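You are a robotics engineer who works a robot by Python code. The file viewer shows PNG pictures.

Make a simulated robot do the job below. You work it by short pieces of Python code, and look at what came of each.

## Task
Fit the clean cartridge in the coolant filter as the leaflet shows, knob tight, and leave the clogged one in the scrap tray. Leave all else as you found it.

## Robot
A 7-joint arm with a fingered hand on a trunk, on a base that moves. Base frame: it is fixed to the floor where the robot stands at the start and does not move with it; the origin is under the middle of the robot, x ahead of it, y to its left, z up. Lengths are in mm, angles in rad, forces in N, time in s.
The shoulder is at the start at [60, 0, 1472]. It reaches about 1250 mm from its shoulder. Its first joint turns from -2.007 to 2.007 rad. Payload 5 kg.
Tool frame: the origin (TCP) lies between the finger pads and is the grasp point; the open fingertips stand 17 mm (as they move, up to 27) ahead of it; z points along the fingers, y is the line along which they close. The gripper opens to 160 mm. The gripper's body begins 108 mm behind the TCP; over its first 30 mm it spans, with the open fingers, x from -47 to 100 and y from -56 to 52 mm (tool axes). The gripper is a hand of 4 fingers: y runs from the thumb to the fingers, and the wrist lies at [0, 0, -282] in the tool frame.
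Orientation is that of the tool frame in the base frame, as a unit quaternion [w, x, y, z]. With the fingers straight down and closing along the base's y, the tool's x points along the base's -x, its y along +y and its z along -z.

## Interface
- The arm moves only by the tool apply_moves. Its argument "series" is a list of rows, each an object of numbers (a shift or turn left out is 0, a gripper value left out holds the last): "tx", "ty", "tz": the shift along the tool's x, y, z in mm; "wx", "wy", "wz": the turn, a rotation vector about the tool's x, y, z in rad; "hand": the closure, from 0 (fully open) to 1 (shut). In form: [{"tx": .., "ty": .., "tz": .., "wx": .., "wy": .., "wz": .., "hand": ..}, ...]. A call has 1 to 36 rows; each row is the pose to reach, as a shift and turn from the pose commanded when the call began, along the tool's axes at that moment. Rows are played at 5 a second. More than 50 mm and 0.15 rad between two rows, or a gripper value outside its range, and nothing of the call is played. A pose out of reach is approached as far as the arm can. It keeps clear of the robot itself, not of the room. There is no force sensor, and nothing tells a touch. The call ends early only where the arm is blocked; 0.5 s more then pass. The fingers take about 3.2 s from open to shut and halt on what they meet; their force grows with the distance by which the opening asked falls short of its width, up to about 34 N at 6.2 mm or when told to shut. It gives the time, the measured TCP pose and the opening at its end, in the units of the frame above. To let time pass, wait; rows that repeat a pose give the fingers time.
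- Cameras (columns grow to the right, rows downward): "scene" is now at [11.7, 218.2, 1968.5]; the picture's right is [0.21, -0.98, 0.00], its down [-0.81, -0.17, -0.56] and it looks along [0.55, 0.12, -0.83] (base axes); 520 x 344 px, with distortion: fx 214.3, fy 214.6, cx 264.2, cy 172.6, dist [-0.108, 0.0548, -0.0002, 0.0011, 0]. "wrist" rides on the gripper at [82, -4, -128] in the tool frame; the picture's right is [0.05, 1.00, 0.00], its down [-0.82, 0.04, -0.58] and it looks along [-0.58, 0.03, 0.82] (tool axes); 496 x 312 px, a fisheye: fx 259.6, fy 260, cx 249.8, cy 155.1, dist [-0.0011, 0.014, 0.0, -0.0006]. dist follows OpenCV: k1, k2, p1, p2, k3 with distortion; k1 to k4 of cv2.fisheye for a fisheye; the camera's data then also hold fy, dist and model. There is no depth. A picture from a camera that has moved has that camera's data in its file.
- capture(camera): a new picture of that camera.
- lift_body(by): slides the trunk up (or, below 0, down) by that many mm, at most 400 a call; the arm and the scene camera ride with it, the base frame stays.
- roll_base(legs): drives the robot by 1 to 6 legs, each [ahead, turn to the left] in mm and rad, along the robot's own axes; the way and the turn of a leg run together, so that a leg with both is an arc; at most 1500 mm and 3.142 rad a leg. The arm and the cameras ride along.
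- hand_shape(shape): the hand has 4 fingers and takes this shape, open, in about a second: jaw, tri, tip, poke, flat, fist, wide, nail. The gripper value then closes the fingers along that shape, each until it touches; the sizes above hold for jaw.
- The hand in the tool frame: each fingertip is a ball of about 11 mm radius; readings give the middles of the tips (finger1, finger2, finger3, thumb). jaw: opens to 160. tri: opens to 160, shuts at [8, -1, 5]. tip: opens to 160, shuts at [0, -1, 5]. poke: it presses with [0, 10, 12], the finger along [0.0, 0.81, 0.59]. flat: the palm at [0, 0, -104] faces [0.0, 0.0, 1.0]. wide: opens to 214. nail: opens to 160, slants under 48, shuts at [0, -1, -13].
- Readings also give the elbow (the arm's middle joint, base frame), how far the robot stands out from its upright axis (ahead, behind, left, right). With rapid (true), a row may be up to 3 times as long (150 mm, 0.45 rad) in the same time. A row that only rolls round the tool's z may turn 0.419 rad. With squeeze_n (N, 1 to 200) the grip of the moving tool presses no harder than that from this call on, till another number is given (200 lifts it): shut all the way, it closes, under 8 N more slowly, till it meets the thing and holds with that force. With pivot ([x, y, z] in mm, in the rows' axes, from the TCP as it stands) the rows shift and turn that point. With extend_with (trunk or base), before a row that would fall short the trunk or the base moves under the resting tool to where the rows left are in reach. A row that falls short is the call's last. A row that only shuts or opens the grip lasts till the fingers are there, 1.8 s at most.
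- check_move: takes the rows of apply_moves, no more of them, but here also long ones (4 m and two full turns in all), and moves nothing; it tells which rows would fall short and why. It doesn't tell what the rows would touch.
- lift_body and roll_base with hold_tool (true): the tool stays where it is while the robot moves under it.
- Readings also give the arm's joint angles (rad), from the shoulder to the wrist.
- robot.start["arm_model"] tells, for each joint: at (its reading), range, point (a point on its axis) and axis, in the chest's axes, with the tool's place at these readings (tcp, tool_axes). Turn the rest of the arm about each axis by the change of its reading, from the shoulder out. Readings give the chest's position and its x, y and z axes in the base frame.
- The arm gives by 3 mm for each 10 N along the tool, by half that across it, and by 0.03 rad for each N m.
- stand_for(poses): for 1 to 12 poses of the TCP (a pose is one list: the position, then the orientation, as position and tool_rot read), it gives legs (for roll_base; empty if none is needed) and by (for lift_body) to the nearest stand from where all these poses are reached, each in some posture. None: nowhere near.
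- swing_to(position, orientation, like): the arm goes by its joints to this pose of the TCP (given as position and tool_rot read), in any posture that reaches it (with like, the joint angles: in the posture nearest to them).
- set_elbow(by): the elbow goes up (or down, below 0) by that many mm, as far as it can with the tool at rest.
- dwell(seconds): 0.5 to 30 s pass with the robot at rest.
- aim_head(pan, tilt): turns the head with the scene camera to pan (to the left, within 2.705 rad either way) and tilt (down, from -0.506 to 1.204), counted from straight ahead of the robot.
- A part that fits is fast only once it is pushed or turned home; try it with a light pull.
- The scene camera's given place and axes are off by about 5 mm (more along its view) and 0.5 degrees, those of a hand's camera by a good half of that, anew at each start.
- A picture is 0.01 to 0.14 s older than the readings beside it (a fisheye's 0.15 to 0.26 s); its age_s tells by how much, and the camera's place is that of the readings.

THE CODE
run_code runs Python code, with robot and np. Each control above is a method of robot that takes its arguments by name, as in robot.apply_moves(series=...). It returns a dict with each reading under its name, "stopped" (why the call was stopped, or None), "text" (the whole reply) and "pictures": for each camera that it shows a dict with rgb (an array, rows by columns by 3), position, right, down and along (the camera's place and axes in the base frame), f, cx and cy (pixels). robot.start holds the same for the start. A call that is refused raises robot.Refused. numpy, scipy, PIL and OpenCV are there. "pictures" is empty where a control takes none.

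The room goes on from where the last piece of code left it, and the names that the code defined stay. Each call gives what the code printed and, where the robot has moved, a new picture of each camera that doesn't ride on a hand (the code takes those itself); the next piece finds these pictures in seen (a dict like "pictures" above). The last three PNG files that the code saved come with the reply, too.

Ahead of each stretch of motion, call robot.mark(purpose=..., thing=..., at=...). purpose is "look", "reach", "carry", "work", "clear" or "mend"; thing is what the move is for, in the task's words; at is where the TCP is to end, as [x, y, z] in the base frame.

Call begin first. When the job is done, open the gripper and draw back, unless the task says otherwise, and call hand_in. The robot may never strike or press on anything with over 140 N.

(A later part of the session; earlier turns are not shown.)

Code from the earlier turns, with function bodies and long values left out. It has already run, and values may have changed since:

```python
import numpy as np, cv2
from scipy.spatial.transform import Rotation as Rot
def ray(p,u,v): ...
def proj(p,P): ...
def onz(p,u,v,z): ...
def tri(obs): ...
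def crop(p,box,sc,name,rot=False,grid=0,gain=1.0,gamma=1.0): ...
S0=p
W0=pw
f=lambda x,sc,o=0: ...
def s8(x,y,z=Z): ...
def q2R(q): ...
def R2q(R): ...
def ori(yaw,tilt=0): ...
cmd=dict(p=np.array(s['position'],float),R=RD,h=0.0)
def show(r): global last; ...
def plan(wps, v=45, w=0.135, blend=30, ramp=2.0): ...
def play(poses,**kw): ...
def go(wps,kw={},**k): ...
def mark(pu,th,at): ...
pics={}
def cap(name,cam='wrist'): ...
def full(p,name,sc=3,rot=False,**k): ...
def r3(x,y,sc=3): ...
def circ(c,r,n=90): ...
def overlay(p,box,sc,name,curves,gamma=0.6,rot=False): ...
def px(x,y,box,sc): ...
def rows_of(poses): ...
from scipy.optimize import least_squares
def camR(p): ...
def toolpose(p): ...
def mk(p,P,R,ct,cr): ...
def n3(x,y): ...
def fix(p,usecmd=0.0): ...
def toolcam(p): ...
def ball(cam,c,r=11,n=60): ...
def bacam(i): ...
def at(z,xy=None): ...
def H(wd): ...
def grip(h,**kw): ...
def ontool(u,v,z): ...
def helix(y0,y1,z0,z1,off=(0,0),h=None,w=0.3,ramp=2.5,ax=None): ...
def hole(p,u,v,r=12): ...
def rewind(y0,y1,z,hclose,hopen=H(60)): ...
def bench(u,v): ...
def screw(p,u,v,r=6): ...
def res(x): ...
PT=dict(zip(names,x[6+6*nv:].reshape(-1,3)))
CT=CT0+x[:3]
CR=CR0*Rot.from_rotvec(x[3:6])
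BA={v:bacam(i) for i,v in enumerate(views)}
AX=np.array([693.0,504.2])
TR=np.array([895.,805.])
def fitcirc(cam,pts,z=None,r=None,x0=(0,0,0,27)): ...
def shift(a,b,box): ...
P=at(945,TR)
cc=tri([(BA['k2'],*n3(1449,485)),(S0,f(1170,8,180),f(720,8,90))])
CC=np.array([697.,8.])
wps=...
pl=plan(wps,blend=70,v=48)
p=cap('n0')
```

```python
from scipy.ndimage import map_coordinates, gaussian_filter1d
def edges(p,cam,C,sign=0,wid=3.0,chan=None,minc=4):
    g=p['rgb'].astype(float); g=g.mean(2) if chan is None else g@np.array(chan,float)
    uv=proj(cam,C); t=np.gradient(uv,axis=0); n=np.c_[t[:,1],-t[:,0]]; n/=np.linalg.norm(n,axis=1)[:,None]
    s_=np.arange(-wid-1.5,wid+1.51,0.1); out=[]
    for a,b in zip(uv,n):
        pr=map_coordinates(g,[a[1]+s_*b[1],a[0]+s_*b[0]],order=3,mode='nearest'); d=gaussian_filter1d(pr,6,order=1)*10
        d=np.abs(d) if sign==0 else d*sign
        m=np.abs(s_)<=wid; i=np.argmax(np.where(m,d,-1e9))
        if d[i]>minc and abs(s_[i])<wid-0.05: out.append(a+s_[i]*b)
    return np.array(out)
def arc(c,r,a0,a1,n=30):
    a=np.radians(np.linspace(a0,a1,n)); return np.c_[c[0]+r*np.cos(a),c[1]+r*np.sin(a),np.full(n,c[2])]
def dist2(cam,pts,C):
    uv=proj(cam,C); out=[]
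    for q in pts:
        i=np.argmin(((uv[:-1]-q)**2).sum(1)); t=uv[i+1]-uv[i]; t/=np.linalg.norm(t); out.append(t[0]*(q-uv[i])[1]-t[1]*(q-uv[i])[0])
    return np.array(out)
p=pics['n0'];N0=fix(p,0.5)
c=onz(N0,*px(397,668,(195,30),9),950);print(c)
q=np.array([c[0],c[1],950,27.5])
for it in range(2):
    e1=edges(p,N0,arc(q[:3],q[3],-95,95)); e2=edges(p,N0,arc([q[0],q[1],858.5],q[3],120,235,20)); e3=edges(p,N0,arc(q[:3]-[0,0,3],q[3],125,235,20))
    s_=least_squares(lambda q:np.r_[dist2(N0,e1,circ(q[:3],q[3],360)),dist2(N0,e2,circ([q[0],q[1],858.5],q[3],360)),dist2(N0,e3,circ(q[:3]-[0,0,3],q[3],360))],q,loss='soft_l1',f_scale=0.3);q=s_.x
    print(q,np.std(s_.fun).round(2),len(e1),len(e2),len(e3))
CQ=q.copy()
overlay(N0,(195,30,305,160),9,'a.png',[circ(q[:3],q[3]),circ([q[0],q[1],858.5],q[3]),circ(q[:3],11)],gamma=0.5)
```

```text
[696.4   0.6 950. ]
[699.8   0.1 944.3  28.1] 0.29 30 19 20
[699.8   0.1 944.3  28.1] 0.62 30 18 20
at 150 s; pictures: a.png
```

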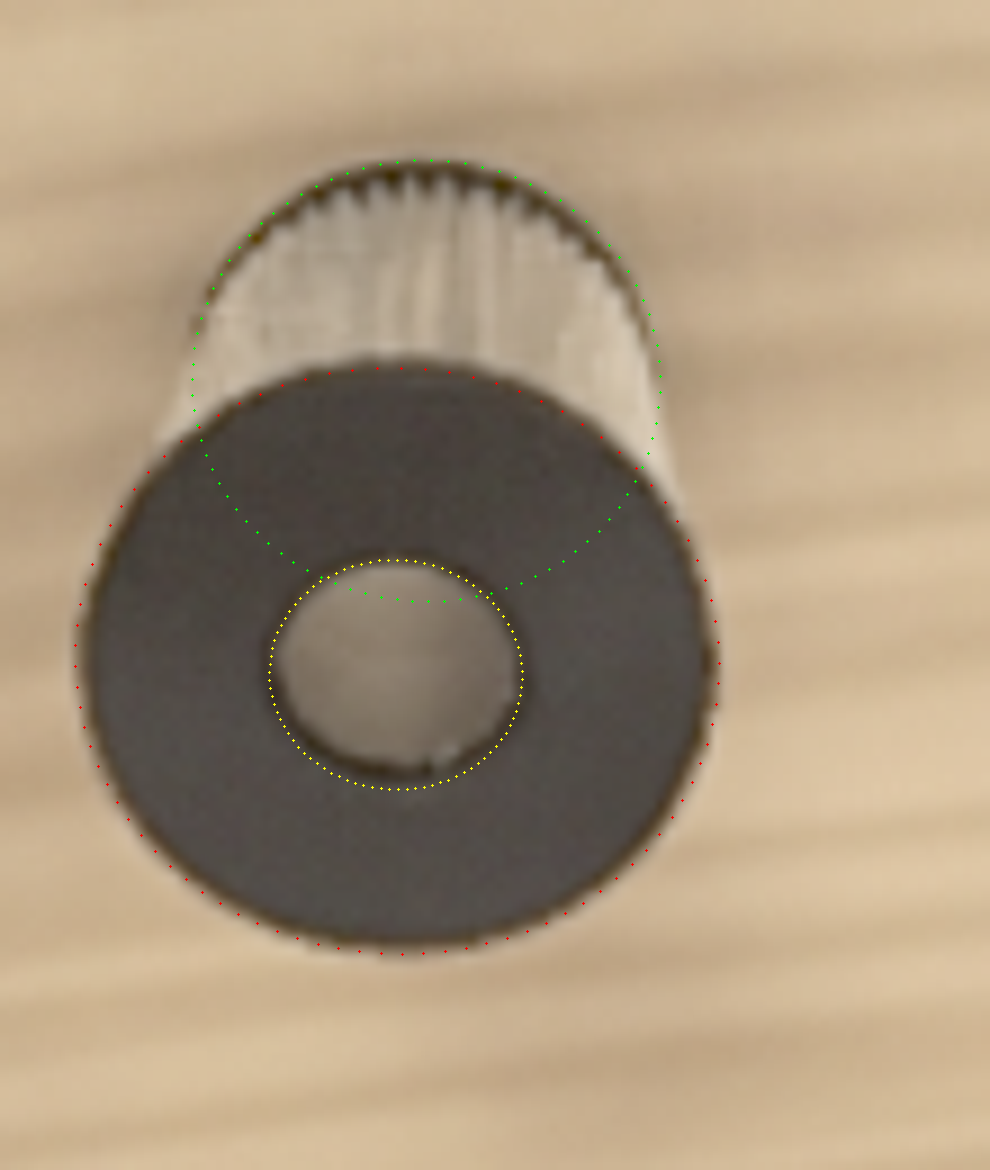

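```python
CC=np.array([699.4,0.3])
mark('reach','clean cartridge',at(928,CC))
pl=plan([(at(975,CC),None,H(84),18),(at(928,CC),None,H(76),18)],blend=12,ramp=1.5)
r=play(pl+[(pl[-1][0],pl[-1][1],1.0)],squeeze_n=24)
p=cap('n1'); full(p,'a.png',gamma=0.7)
```

```text
t 153.3 stop None pos [698.7, -2.0, 929.4] err [-0.7 -2.3  1.4] rot err [0.004, 0.002, -0.002] w 47.6
   tips [[30.2, 28.8, 6.4], [0.3, 38.3, 5.9], [-30.2, 28.1, 5.7], [-0.7, -41.1, 3.8]] q [1.197, 1.176, 0.15, 1.62, -0.382, 0.375, -1.916]
at 153 s; pictures: scene, a.png
```

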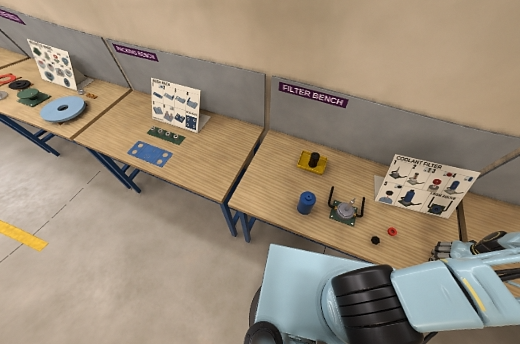

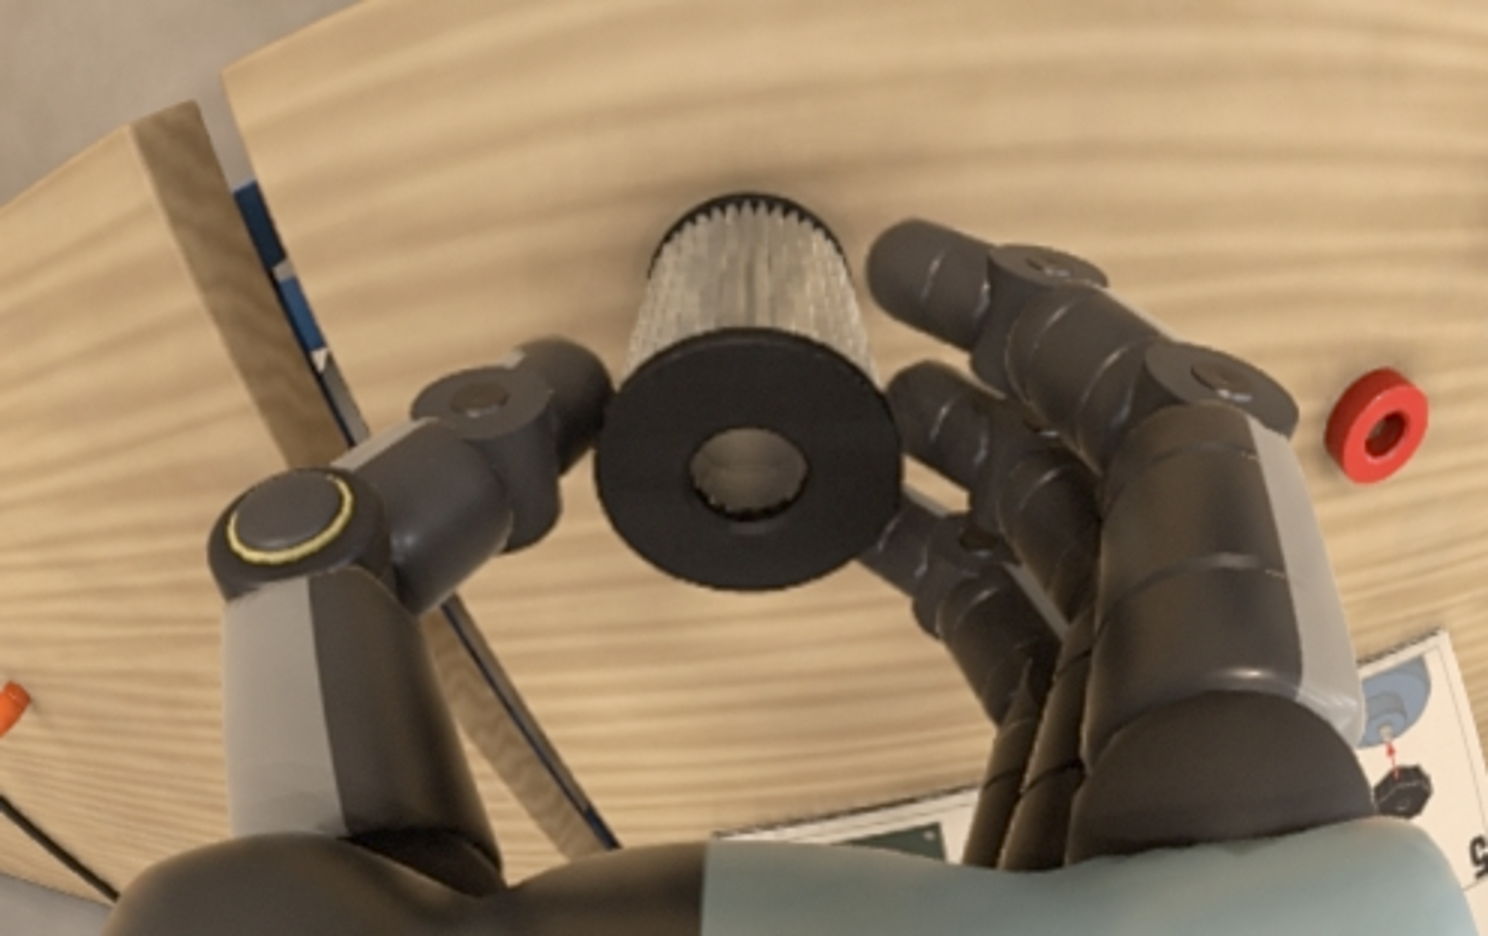

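```python
mark('carry','clean cartridge',at(977))
hold=[(cmd['p'],cmd['R'],1.0)]*3
pl=plan([(at(960,CC),None,None,18),(at(1150,CC+[0,120]),ori(0.05),None),(at(1150,AX-[0,8]),ori(0.3),None),(at(1128),ori(0.3),None,15)],blend=70,v=46)
r=play(hold+pl)
p=cap('n2'); full(p,'a.png',gamma=0.7)
```

```text
t 158.0 stop None pos [693.3, 503.2, 1129.2] err [ 0.3 -1.   1.2] rot err [0.003, -0.006, -0.003] w 39.5
   tips [[30.0, 17.2, 4.2], [0.1, 35.9, 6.4], [-30.4, 19.7, 5.8], [-0.5, -36.1, 3.3]] q [0.401, 0.67, 0.173, 2.189, -0.36, 0.304, -1.403]
at 158 s; pictures: scene, a.png
```

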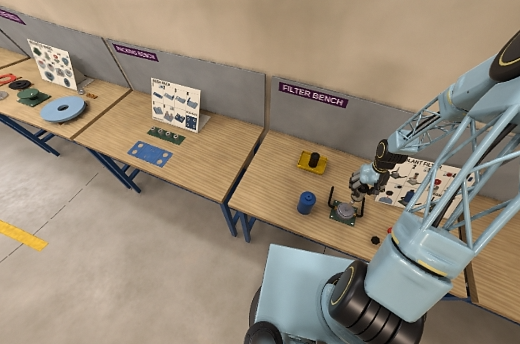

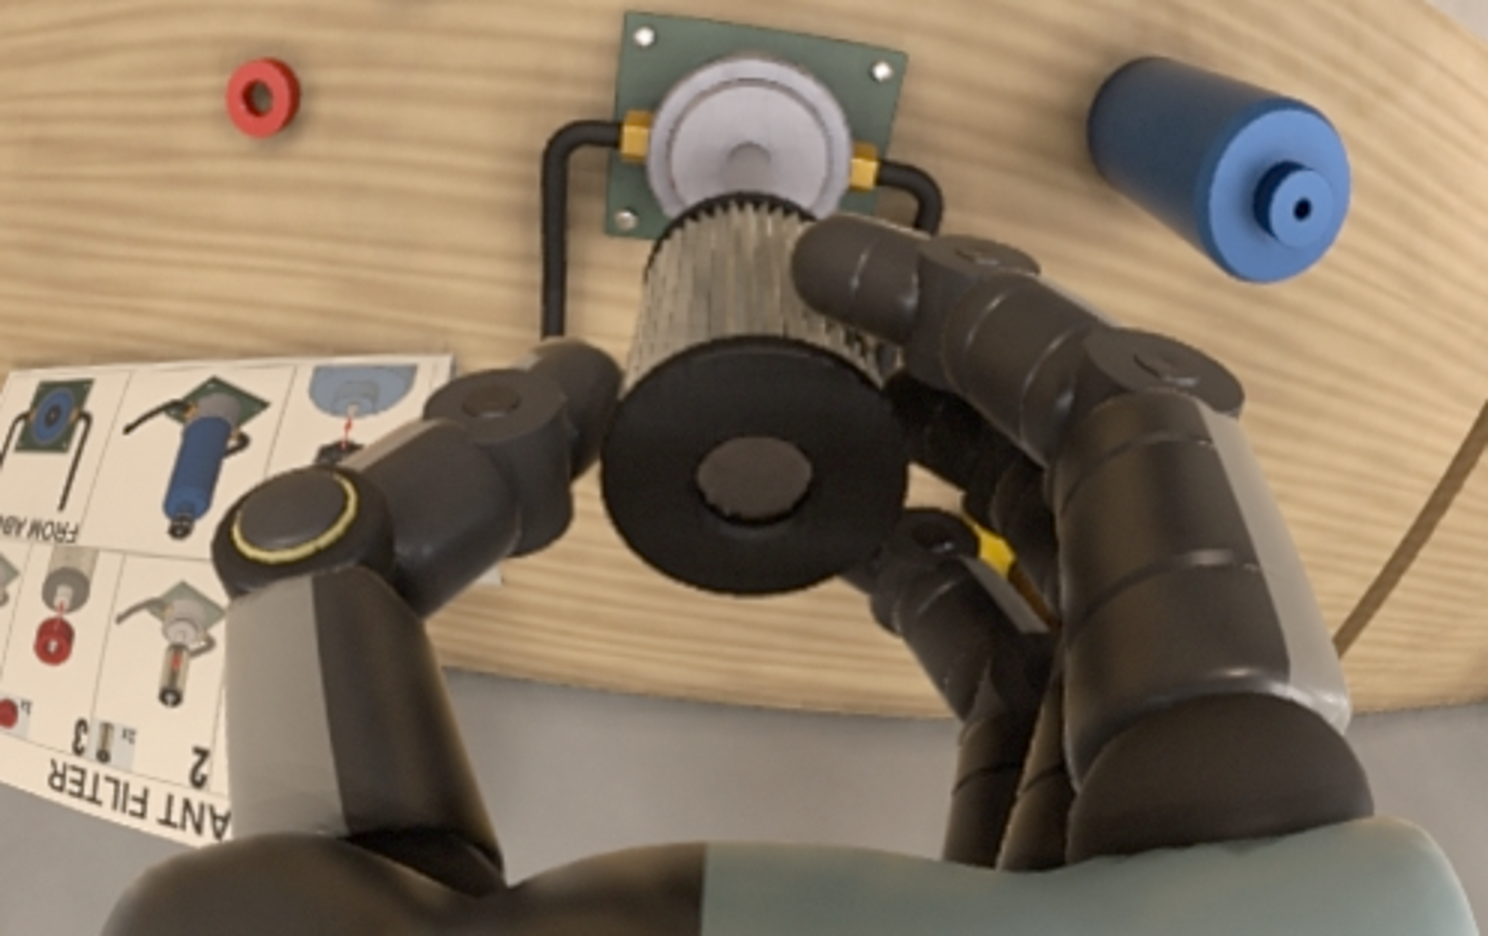

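```python
def locate(p,verbose=True,extra=[]):
    P,R=toolpose(p); P=(P+p['cmd']['p'])/2; cam=mk(p,P,R,CT,CR); ob=[]
    for n in ('sFR','sFL','sBL','sBR'):
        uv=proj(cam,PT[n])[0]; q=screw(p,*uv,r=7 if P[2]<1020 else 6)
        if q is not None and np.hypot(*(np.array(q)-uv))<3:
            u,v=int(round(q[0])),int(round(q[1]))
            if p['rgb'][v-2:v+3,u-2:u+3].max()>140: ob.append((PT[n],q))
    ob+=extra
    def rs(d):
        c=mk(p,P+d[:3],Rot.from_rotvec(d[3:])*R,CT,CR)
        return np.concatenate([d[:3]/0.9,d[3:]/0.003]+[(proj(c,X)[0]-q)/0.4 for X,q in ob])
    s_=least_squares(rs,np.zeros(6),loss='soft_l1');d=s_.x;P2=P+d[:3];R2=Rot.from_rotvec(d[3:])*R
    if verbose: print('screws',len(ob),'res',s_.fun[6:],'true-cmd',P2-p['cmd']['p'],(R2*p['cmd']['R'].inv()).as_rotvec()*1e3)
    return P2,R2,mk(p,P2,R2,CT,CR)
def inhand(p,q,r,L,a1,a2,a3=None,capt=3):
    tc=toolcam(p);q=np.array(q,float)
    def cs(q,dz,a=None,n=360):
        ax=np.array([q[3]-q[0],q[4]-q[1],L]);ax/=np.linalg.norm(ax);e1=np.cross([0,1,0],ax);e1/=np.linalg.norm(e1);e2=np.cross(ax,e1)
        t=np.radians(np.linspace(*(a or (0,360)),n))[:,None]; return q[:3]+ax*dz+r*(np.cos(t)*e1+np.sin(t)*e2)
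    for it in range(3):
        E=[(edges(p,tc,cs(q,dz,a,25),wid=3.5 if it==0 else 1.5),dz) for dz,aa in((0,a1),(L,a2),(capt,a3 or [])) for a in aa]
        s_=least_squares(lambda q:np.concatenate([dist2(tc,e,cs(q,dz)) for e,dz in E if len(e)]),q,loss='soft_l1',f_scale=0.3);q=s_.x
    print('in hand',q,np.std(s_.fun).round(2),[len(e) for e,_ in E])
    return q,[cs(q,0,n=90),cs(q,L,n=90)],tc
q1,cur,tc=inhand(pics['n1'],[0,1,-17,0,1],28.1,87,[(140,265)],[(-55,55)],[(-55,55)])
q,cur,tc=inhand(pics['n2'],[0,2,-18,0,0],28.1,87,[(150,255),(80,110)],[(-60,35)],[(-60,30)])
overlay(tc,(180,45,320,210),7,'a.png',cur,gamma=0.5)
P2,R2,cam=locate(pics['n2'])
print('top',P2+R2.apply(q[:3]),'bottom',P2+R2.apply([q[3],q[4],q[2]+87]),'stud',PT['stud'])
```

```text
in hand [ -1.2   0.9 -17.5  -1.5   0.6] 0.2 [25, 25, 25]
in hand [ -2.    2.  -18.3  -0.9  -0.4] 0.29 [25, 16, 24, 24]
screws 3 res [ 0.6 -0.1 -1.   1.1  0.2 -2.3] true-cmd [-0.6 -0.2  0.1] [ 4.2 -2.9 -5.2]
top [ 693.6  506.4 1146.4] bottom [ 693.6  504.1 1059.4] stud [ 693.1  504.5 1047.8]
at 158 s; pictures: a.png
```

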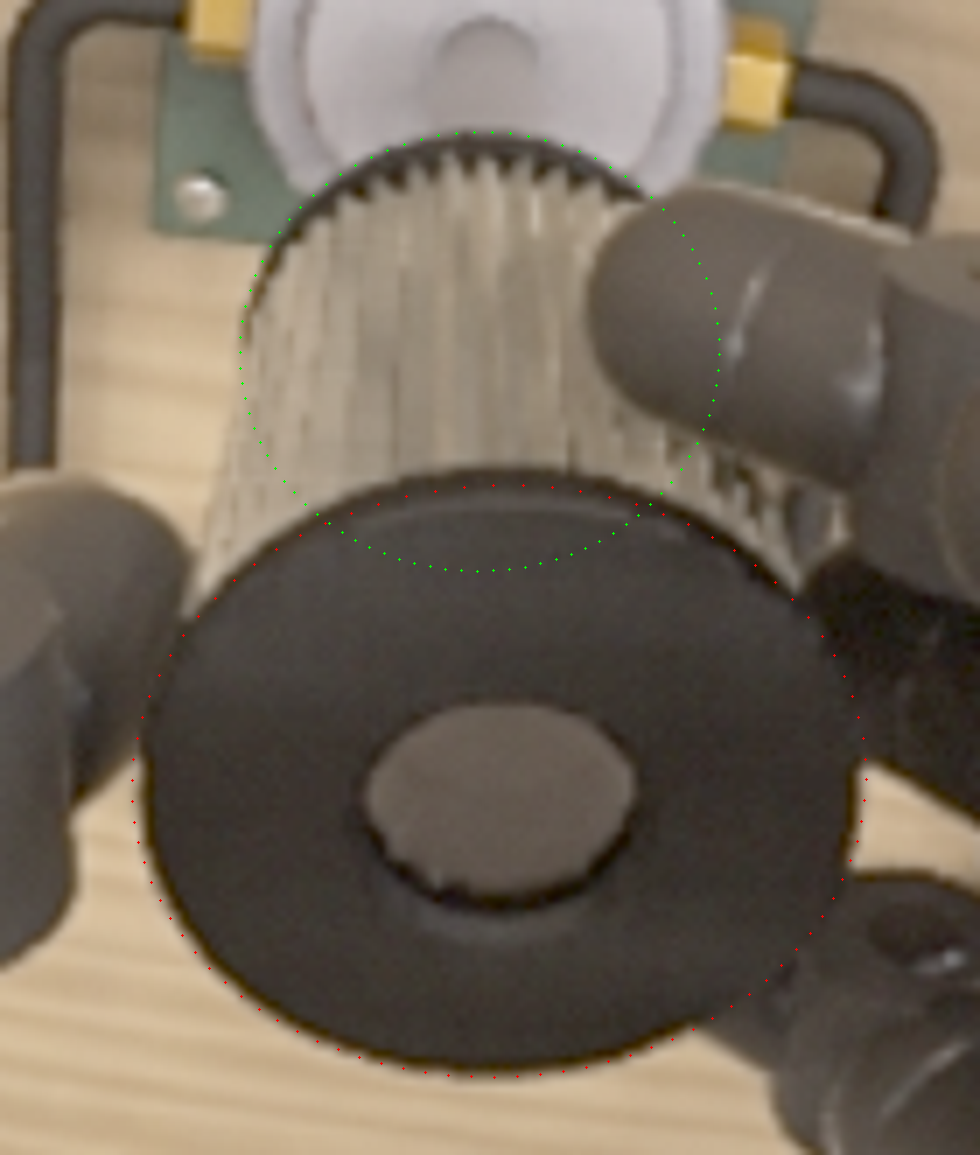

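```python
def align(q,L,P2,R2,p,target):
    top=P2+R2.apply(q[:3]);bot=P2+R2.apply([q[3],q[4],q[2]+L]);a=(bot-top)/np.linalg.norm(bot-top)
    dR=Rot.from_rotvec(np.cross(a,[0,0,-1]))
    b2=P2+dR.apply(bot-P2); return p['cmd']['p'][:2]+target[:2]-b2[:2], dR*p['cmd']['R']
XYn,Rn=align(q,87,P2,R2,pics['n2'],PT['stud']);print(XYn,(Rn*ori(0.3).inv()).as_rotvec()*1e3)
mark('carry','clean cartridge',at(977,XYn))
r=go([(at(1095,XYn),Rn,None,10),(at(1055,XYn),None,None,6)],ramp=1.5,blend=4)
p=cap('n3'); full(p,'a.png',gamma=0.7)
q3,cur,tc=inhand(p,q,28.1,87,[(150,255),(80,110)],[(-60,35)],[(-60,30)])
```

```text
[692.5 502.8] [25.9 -0.1 -0. ]
t 160.9 stop None pos [692.9, 503.5, 1054.6] err [ 0.4  0.7 -0.4] rot err [-0.006, 0.001, -0.003] w 39.1
   tips [[30.4, 17.7, 6.2], [0.1, 35.9, 6.4], [-30.4, 19.7, 5.8], [-0.5, -36.1, 3.3]] q [0.368, 0.82, 0.12, 2.154, -0.391, 0.182, -1.386]
in hand [ -1.7   1.7 -18.3  -1.3  -0.4] 0.35 [25, 16, 25, 24]
at 161 s; pictures: scene, a.png
```

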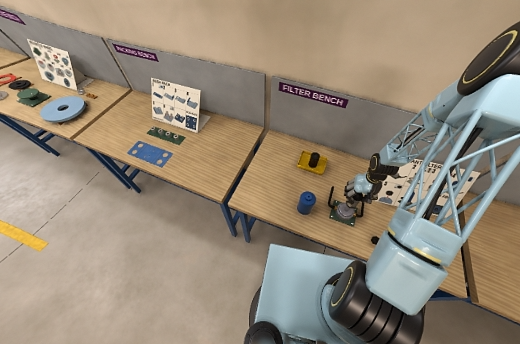

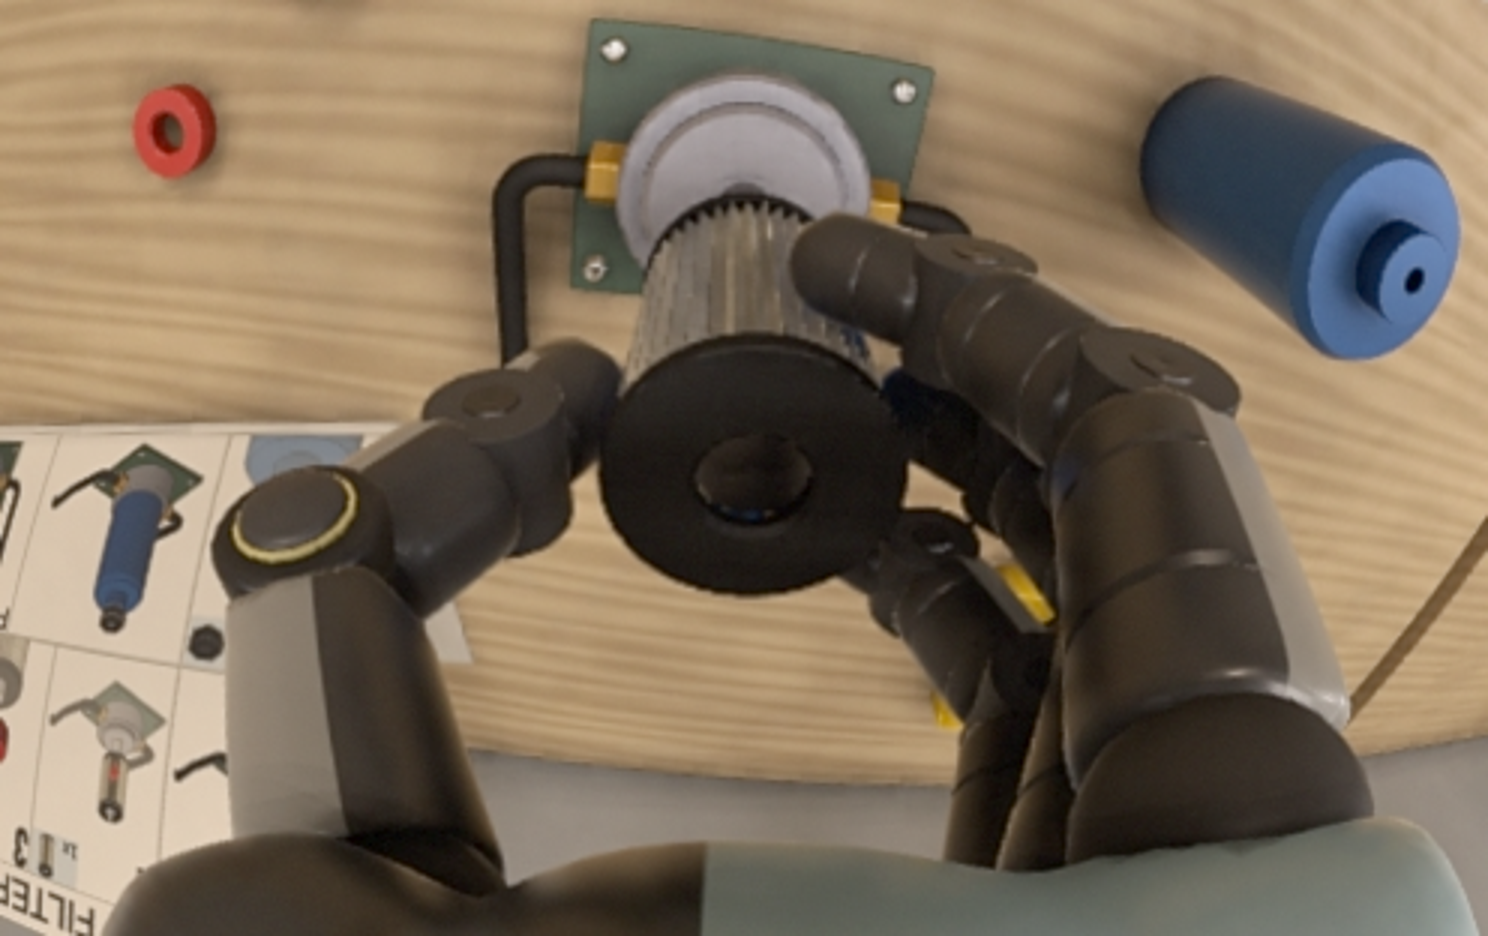

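```python
def captop(name,z0=996,r=28.1,arcs=((-75,-15),(50,110))):
    p=pics[name];P2,R2,cam=locate(p,False);q=np.array([*PT['stud'][:2],z0]);y0=np.degrees(p['cmd']['R'].apply([0,1,0])[0]*-1)*0
    for it in range(3):
        e=np.concatenate([edges(p,cam,arc(q,r,*a),wid=3 if it==0 else 1.5) for a in arcs]); e3=edges(p,cam,arc(q-[0,0,3],r,150,240),wid=3 if it==0 else 1.5,minc=2)
        s_=least_squares(lambda q:np.r_[dist2(cam,e,circ(q,r,360)),dist2(cam,e3,circ(q-[0,0,3],r,360)) if len(e3) else [],(q[:2]-PT['stud'][:2])/0.3*0.3],q,loss='soft_l1',f_scale=0.3);q=s_.x
    print(name,q,np.std(s_.fun).round(2)); return q,cam
for nm in('c0','c1'): qq,cam=captop(nm)
overlay(cam,(180,45,320,240),6,'b.png',[circ(qq,28.1),circ(qq-[0,0,87],28.1)],gamma=0.45)
r=go([(at(990,XYn),None,None,14),(at(978,XYn),None,None,4)],ramp=1.5,blend=4)
p=cap('n4'); full(p,'a.png',gamma=0.7)
q4,cur,tc=inhand(p,q3,28.1,87,[(150,255),(80,110)],[(-60,35)],[(-60,30)])
P2,R2,cam=locate(p);print('top',P2+R2.apply(q4[:3]))
```

```text
c0 [695.6 505.4 993.7] 0.41
c1 [693.5 504.7 998.2] 0.36
t 163.1 stop None pos [693.9, 501.8, 980.8] err [ 1.4 -1.   2.8] rot err [-0.001, -0.004, -0.003] w 39.1
   tips [[30.4, 17.7, 6.2], [0.1, 35.9, 6.4], [-30.4, 19.7, 5.8], [-0.5, -36.1, 3.3]] q [0.319, 0.976, 0.061, 2.096, -0.41, 0.07, -1.361]
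in hand [ -1.7   1.6 -18.3  -1.3  -0.4] 0.25 [20, 16, 25, 24]
screws 2 res [-0.2  0.3  0.7 -0.3] true-cmd [-0.1  0.7  1.1] [-1.  -5.  -1.9]
top [693.5 505.1 997.4]
at 163 s; pictures: scene, b.png, a.png
```

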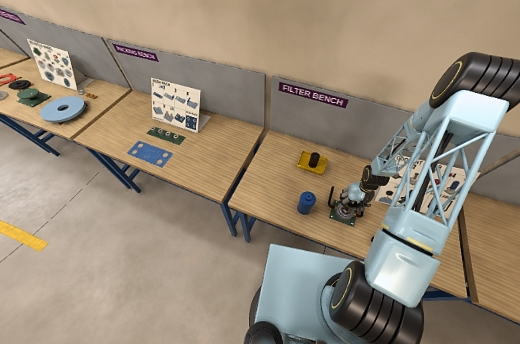

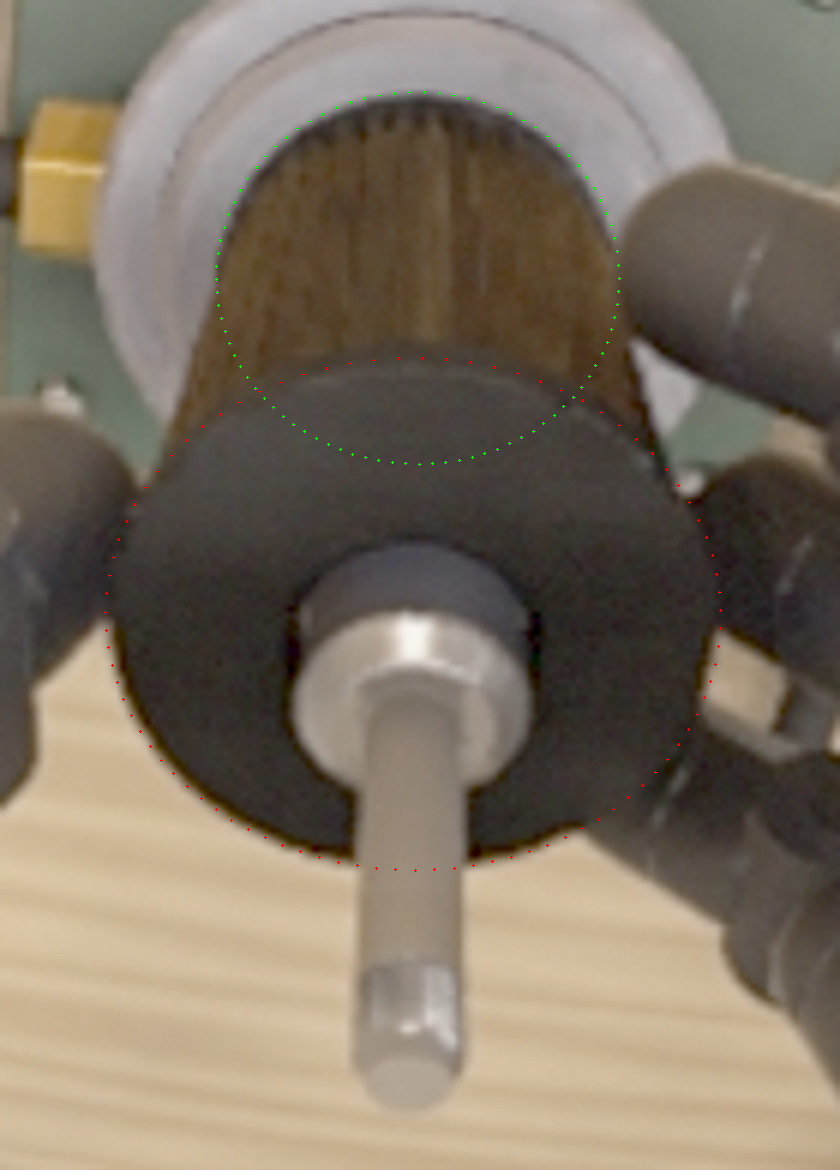

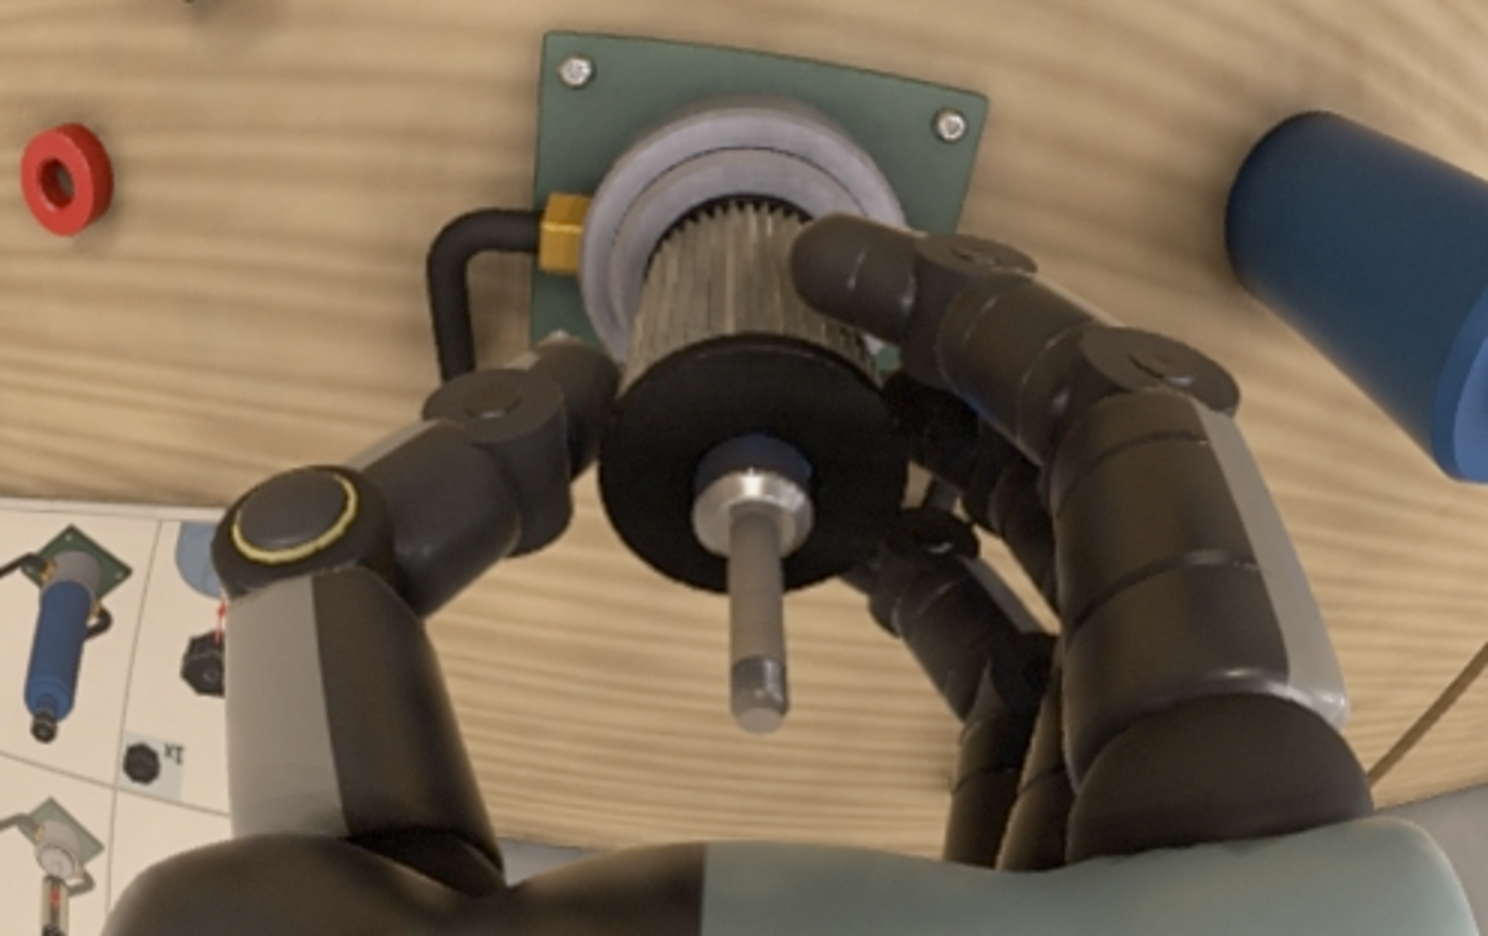

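```python
mark('work','clean cartridge',at(972,XYn))
r=go([(at(972,XYn),None,None,2)],ramp=1)
p=cap('n5'); 
crop(p,(200,100,300,260),6,'a.png',gamma=0.5);crop(pics['n4'],(200,100,300,260),6,'b.png',gamma=0.5)
print('stud',shift('n4','n5',(235,210,268,250)),'pipe',shift('n4','n5',(228,152,275,185)),'cap',shift('n4','n5',(215,100,262,125)),'plate',shift('n4','n5',(170,5,330,60)))
```

```text
t 164.2 stop None pos [692.6, 501.7, 978.7] err [ 0.1 -1.1  6.7] rot err [-0.001, -0.006, -0.001] w 39.0
   tips [[29.8, 15.7, 6.2], [0.1, 35.9, 6.4], [-30.4, 19.7, 5.8], [-0.5, -36.1, 3.3]] q [0.319, 0.979, 0.059, 2.094, -0.412, 0.066, -1.36]
stud ([0.2199999988079071, 0.6899999976158142], 0.971) pipe ([0.2800000011920929, 0.5899999737739563], 0.997) cap ([-0.1599999964237213, 0.6000000238418579], 0.986) plate ([0.05999999865889549, -0.20000000298023224], 0.987)
at 164 s; pictures: scene, a.png, b.png
```

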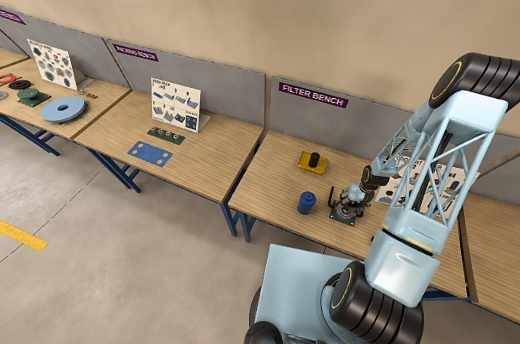

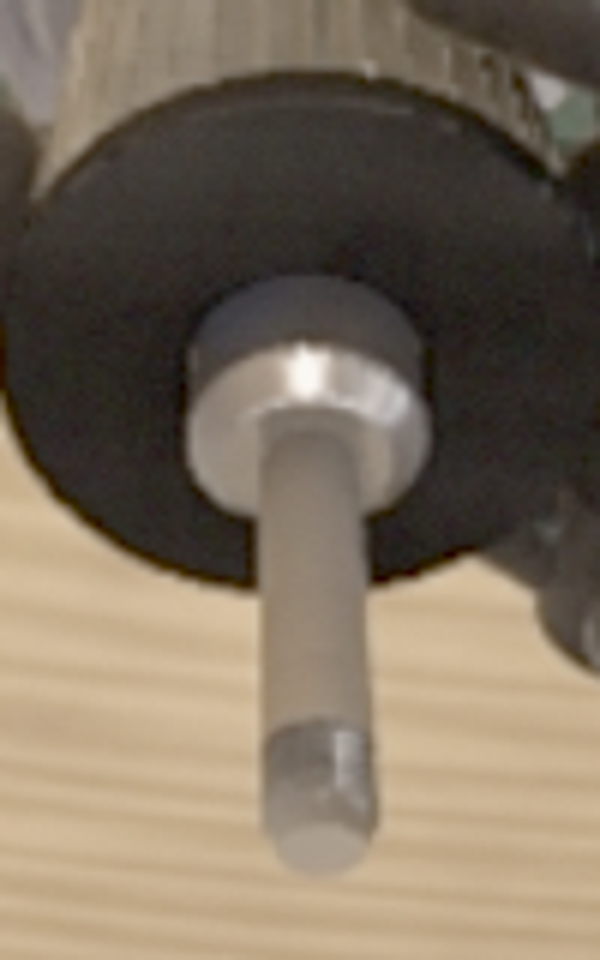

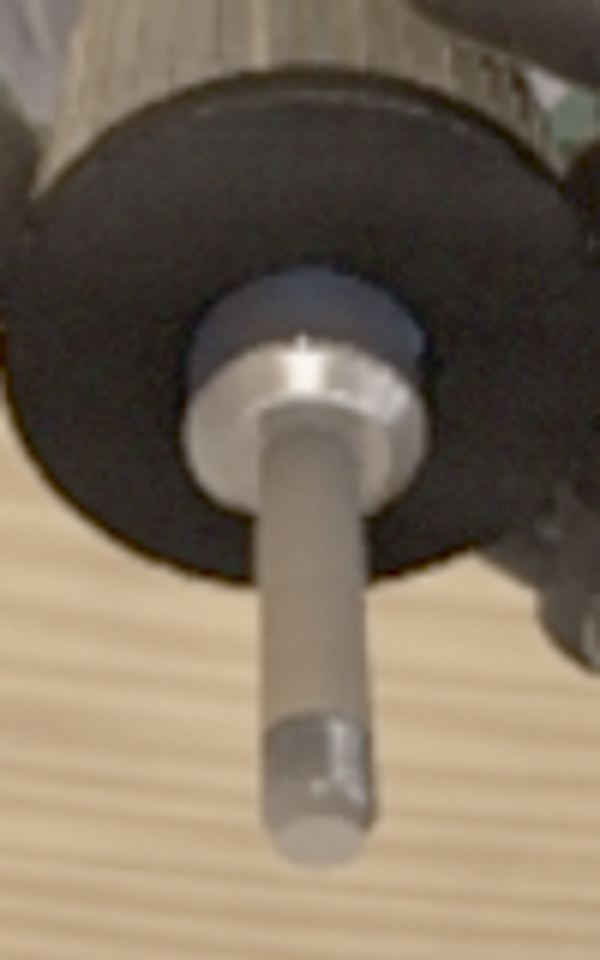

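```python
mark('clear','clean cartridge',at(1085))
P=at(978.5,XYn)
r=play([(at(975,XYn),cmd['R'],1.0),(P,cmd['R'],1.0),(P,cmd['R'],H(82))])
p=cap('n6'); full(p,'b.png',sc=2,gamma=0.7)
# ring from the picture taken at its release
p5=pics['r5'];c5=fix(p5,0.3);RGm=onz(c5,*px(473,473,(150,40),5),871);print('ring',RGm)
mark('reach','red ring',at(876.5,RGm[:2]))
r=go([(at(1092),ori(0.3),H(90),30),(at(1092,bench(-8,-200)),ori(0.22),H(120)),(at(925,RGm[:2]),ori(0.2),H(140),40)],blend=35)
r=robot.hand_shape(shape='tip'); cmd['h']=0.0; show(r)
p=cap('r6'); full(p,'a.png',gamma=0.7)
```

```text
t 166.5 stop None pos [692.7, 501.8, 978.9] err [ 0.2 -1.   0.4] rot err [-0.005, -0.007, -0.005] w 84.1
   tips [[30.1, 49.9, 6.1], [-0.6, 53.7, 6.1], [-29.7, 50.8, 5.8], [-0.7, -56.0, 4.4]] q [0.319, 0.977, 0.061, 2.094, -0.412, 0.068, -1.36]
ring [736.5 234.6 871. ]
t 170.0 stop None pos [736.8, 234.8, 926.3] err [0.3 0.2 1.3] rot err [-0.0, 0.004, -0.002] w 129.2
   tips [[30.5, 77.7, 6.8], [-0.1, 77.8, 6.8], [-29.6, 78.0, 6.5], [-0.8, -78.7, 3.7]] q [0.815, 1.117, 0.103, 1.85, -0.487, 0.202, -1.674]
t 170.9 stop None pos [737.0, 235.0, 926.3] err [0.5 0.4 1.3] rot err [-0.0, 0.002, -0.002] w 159.9
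   tips [[30.4, 119.6, -10.9], [0.1, 91.3, 6.1], [-29.7, 123.3, -13.1], [-0.1, -93.2, 4.0]] q [0.813, 1.117, 0.103, 1.85, -0.487, 0.201, -1.674]
at 171 s; pictures: scene, b.png, a.png
```

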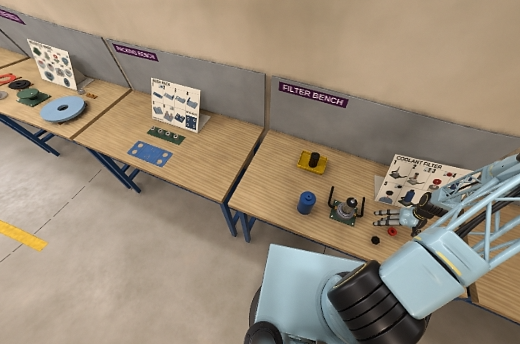

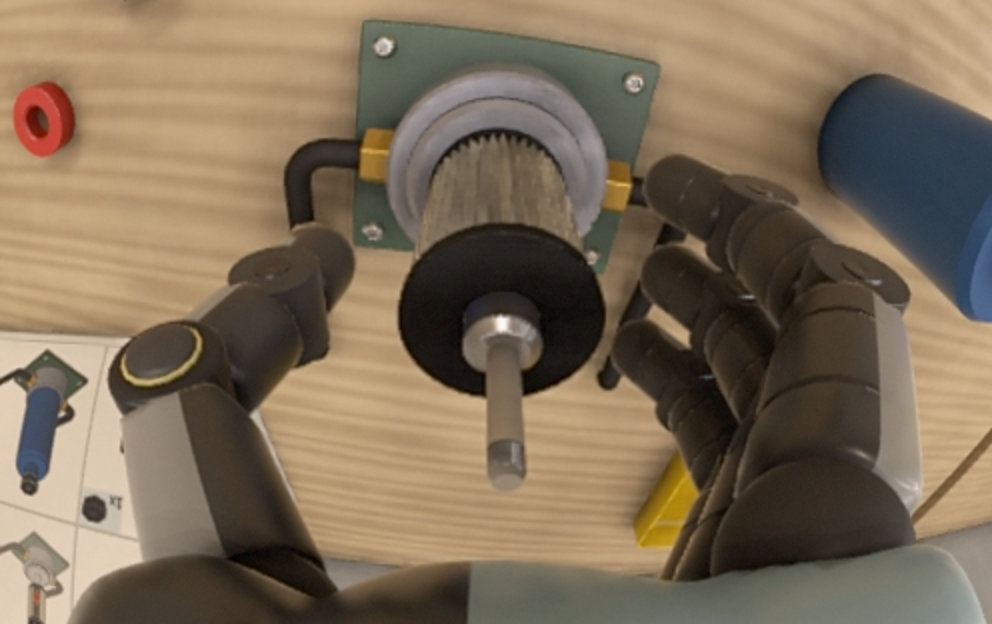

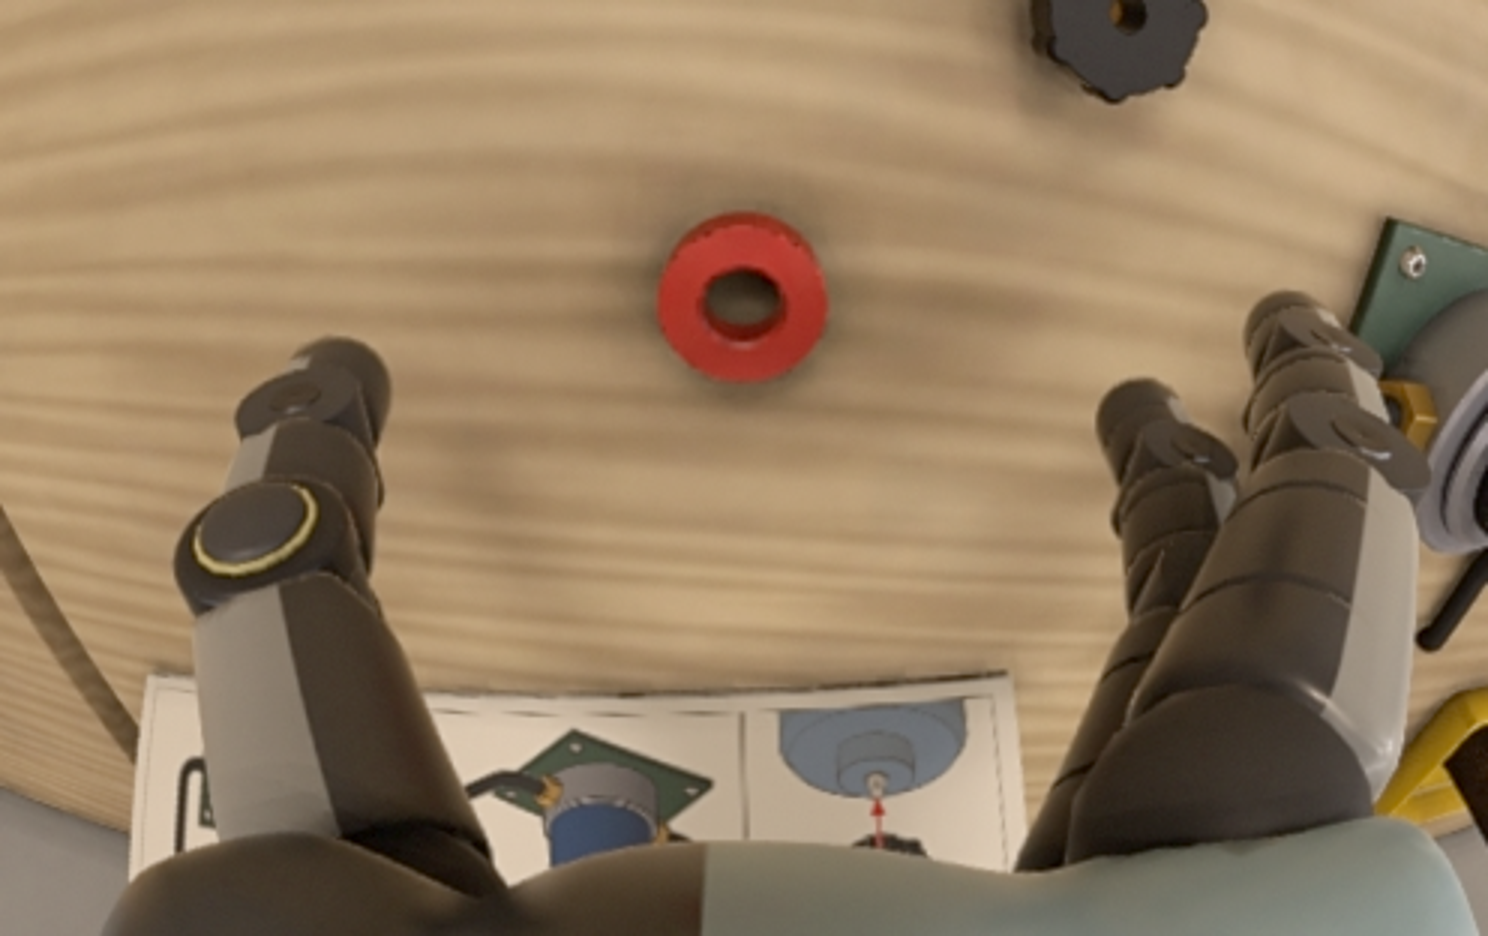

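```python
p=pics['r6'];c6=fix(p,0.5);q=np.array([*RGm[:2],871.])
for it in range(2):
    e=edges(p,c6,arc(q,22,-80,105),chan=[1,-1,0]); s_=least_squares(lambda y:dist2(c6,e,circ([y[0],y[1],871],y[2],360)),[q[0],q[1],22]);q[:2]=s_.x[:2]
print(s_.x,np.std(s_.fun))
print(tri([(c6,*n3(743,304)),(c5,*px(473,473,(150,40),5))]))
RGm=(q+RGm)/2
mark('reach','red ring',at(875.5,RGm[:2]))
pl=plan([(at(885,RGm[:2]),None,H(66),6),(at(875.5,RGm[:2]),None,H(60),4)],ramp=1,blend=2)
P=pl[-1][0]
r=play(pl+[(P,cmd['R'],1.0)]*3,squeeze_n=14)
p=cap('r7'); crop(p,(150,40,350,220),6,'a.png',gamma=0.5)
```

```text
[736.8 234.3  21.8] 0.08492397345959762
(array([734.6, 234.1, 874.3]), [0.1, 0.1])
t 174.6 stop None pos [737.3, 233.4, 878.3] err [ 0.6 -1.   2.8] rot err [-0.002, 0.002, -0.006] w 42.3
   tips [[30.3, 96.6, 2.7], [-0.8, 22.1, 4.4], [-30.0, 107.5, -1.6], [-0.3, -37.6, 3.7]] q [0.799, 1.21, 0.08, 1.791, -0.497, 0.164, -1.662]
at 175 s; pictures: scene, a.png
```

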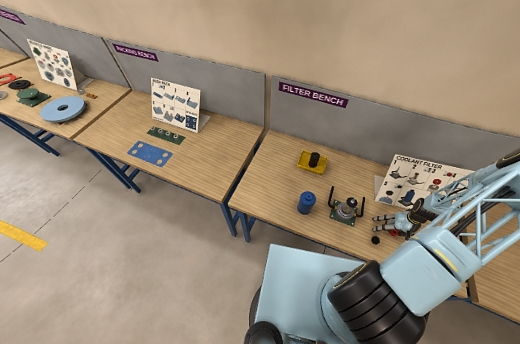

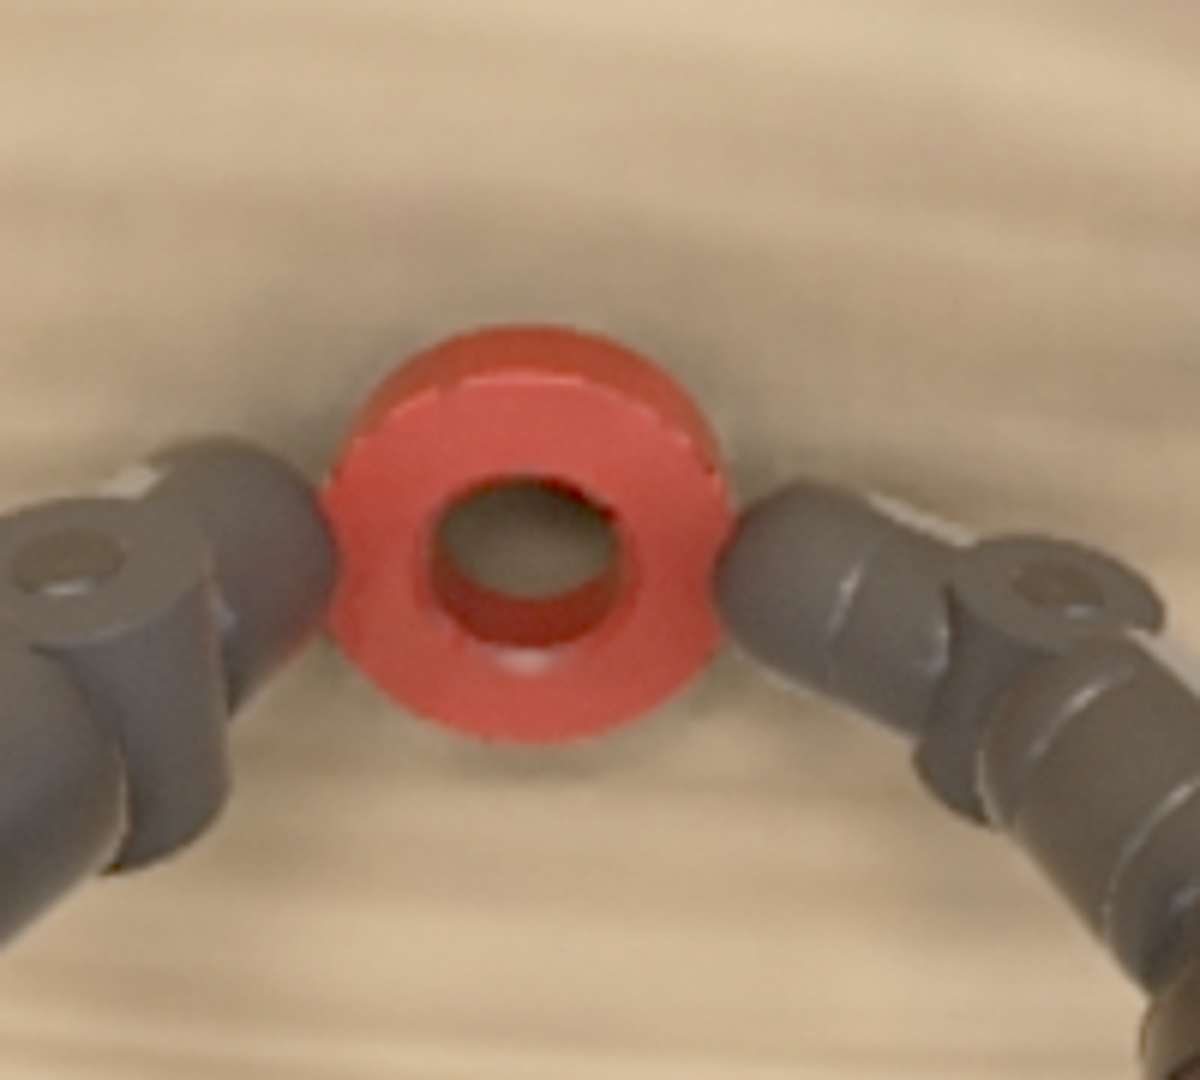

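```python
mark('carry','red ring',at(1015))
r=go([(at(905,RGm[:2]),None,None)],v=6,ramp=1.5)
p=cap('r8'); crop(p,(150,40,350,220),6,'a.png',gamma=0.5)
```

```text
t 176.5 stop None pos [736.5, 234.3, 906.1] err [-0.2 -0.1  1.1] rot err [-0.002, 0.002, -0.006] w 40.9
   tips [[29.9, 93.9, 4.9], [-0.4, 23.0, 4.2], [-29.6, 103.2, 2.4], [0.7, -37.0, 4.4]] q [0.81, 1.155, 0.094, 1.829, -0.499, 0.183, -1.662]
at 176 s; pictures: scene, a.png
```

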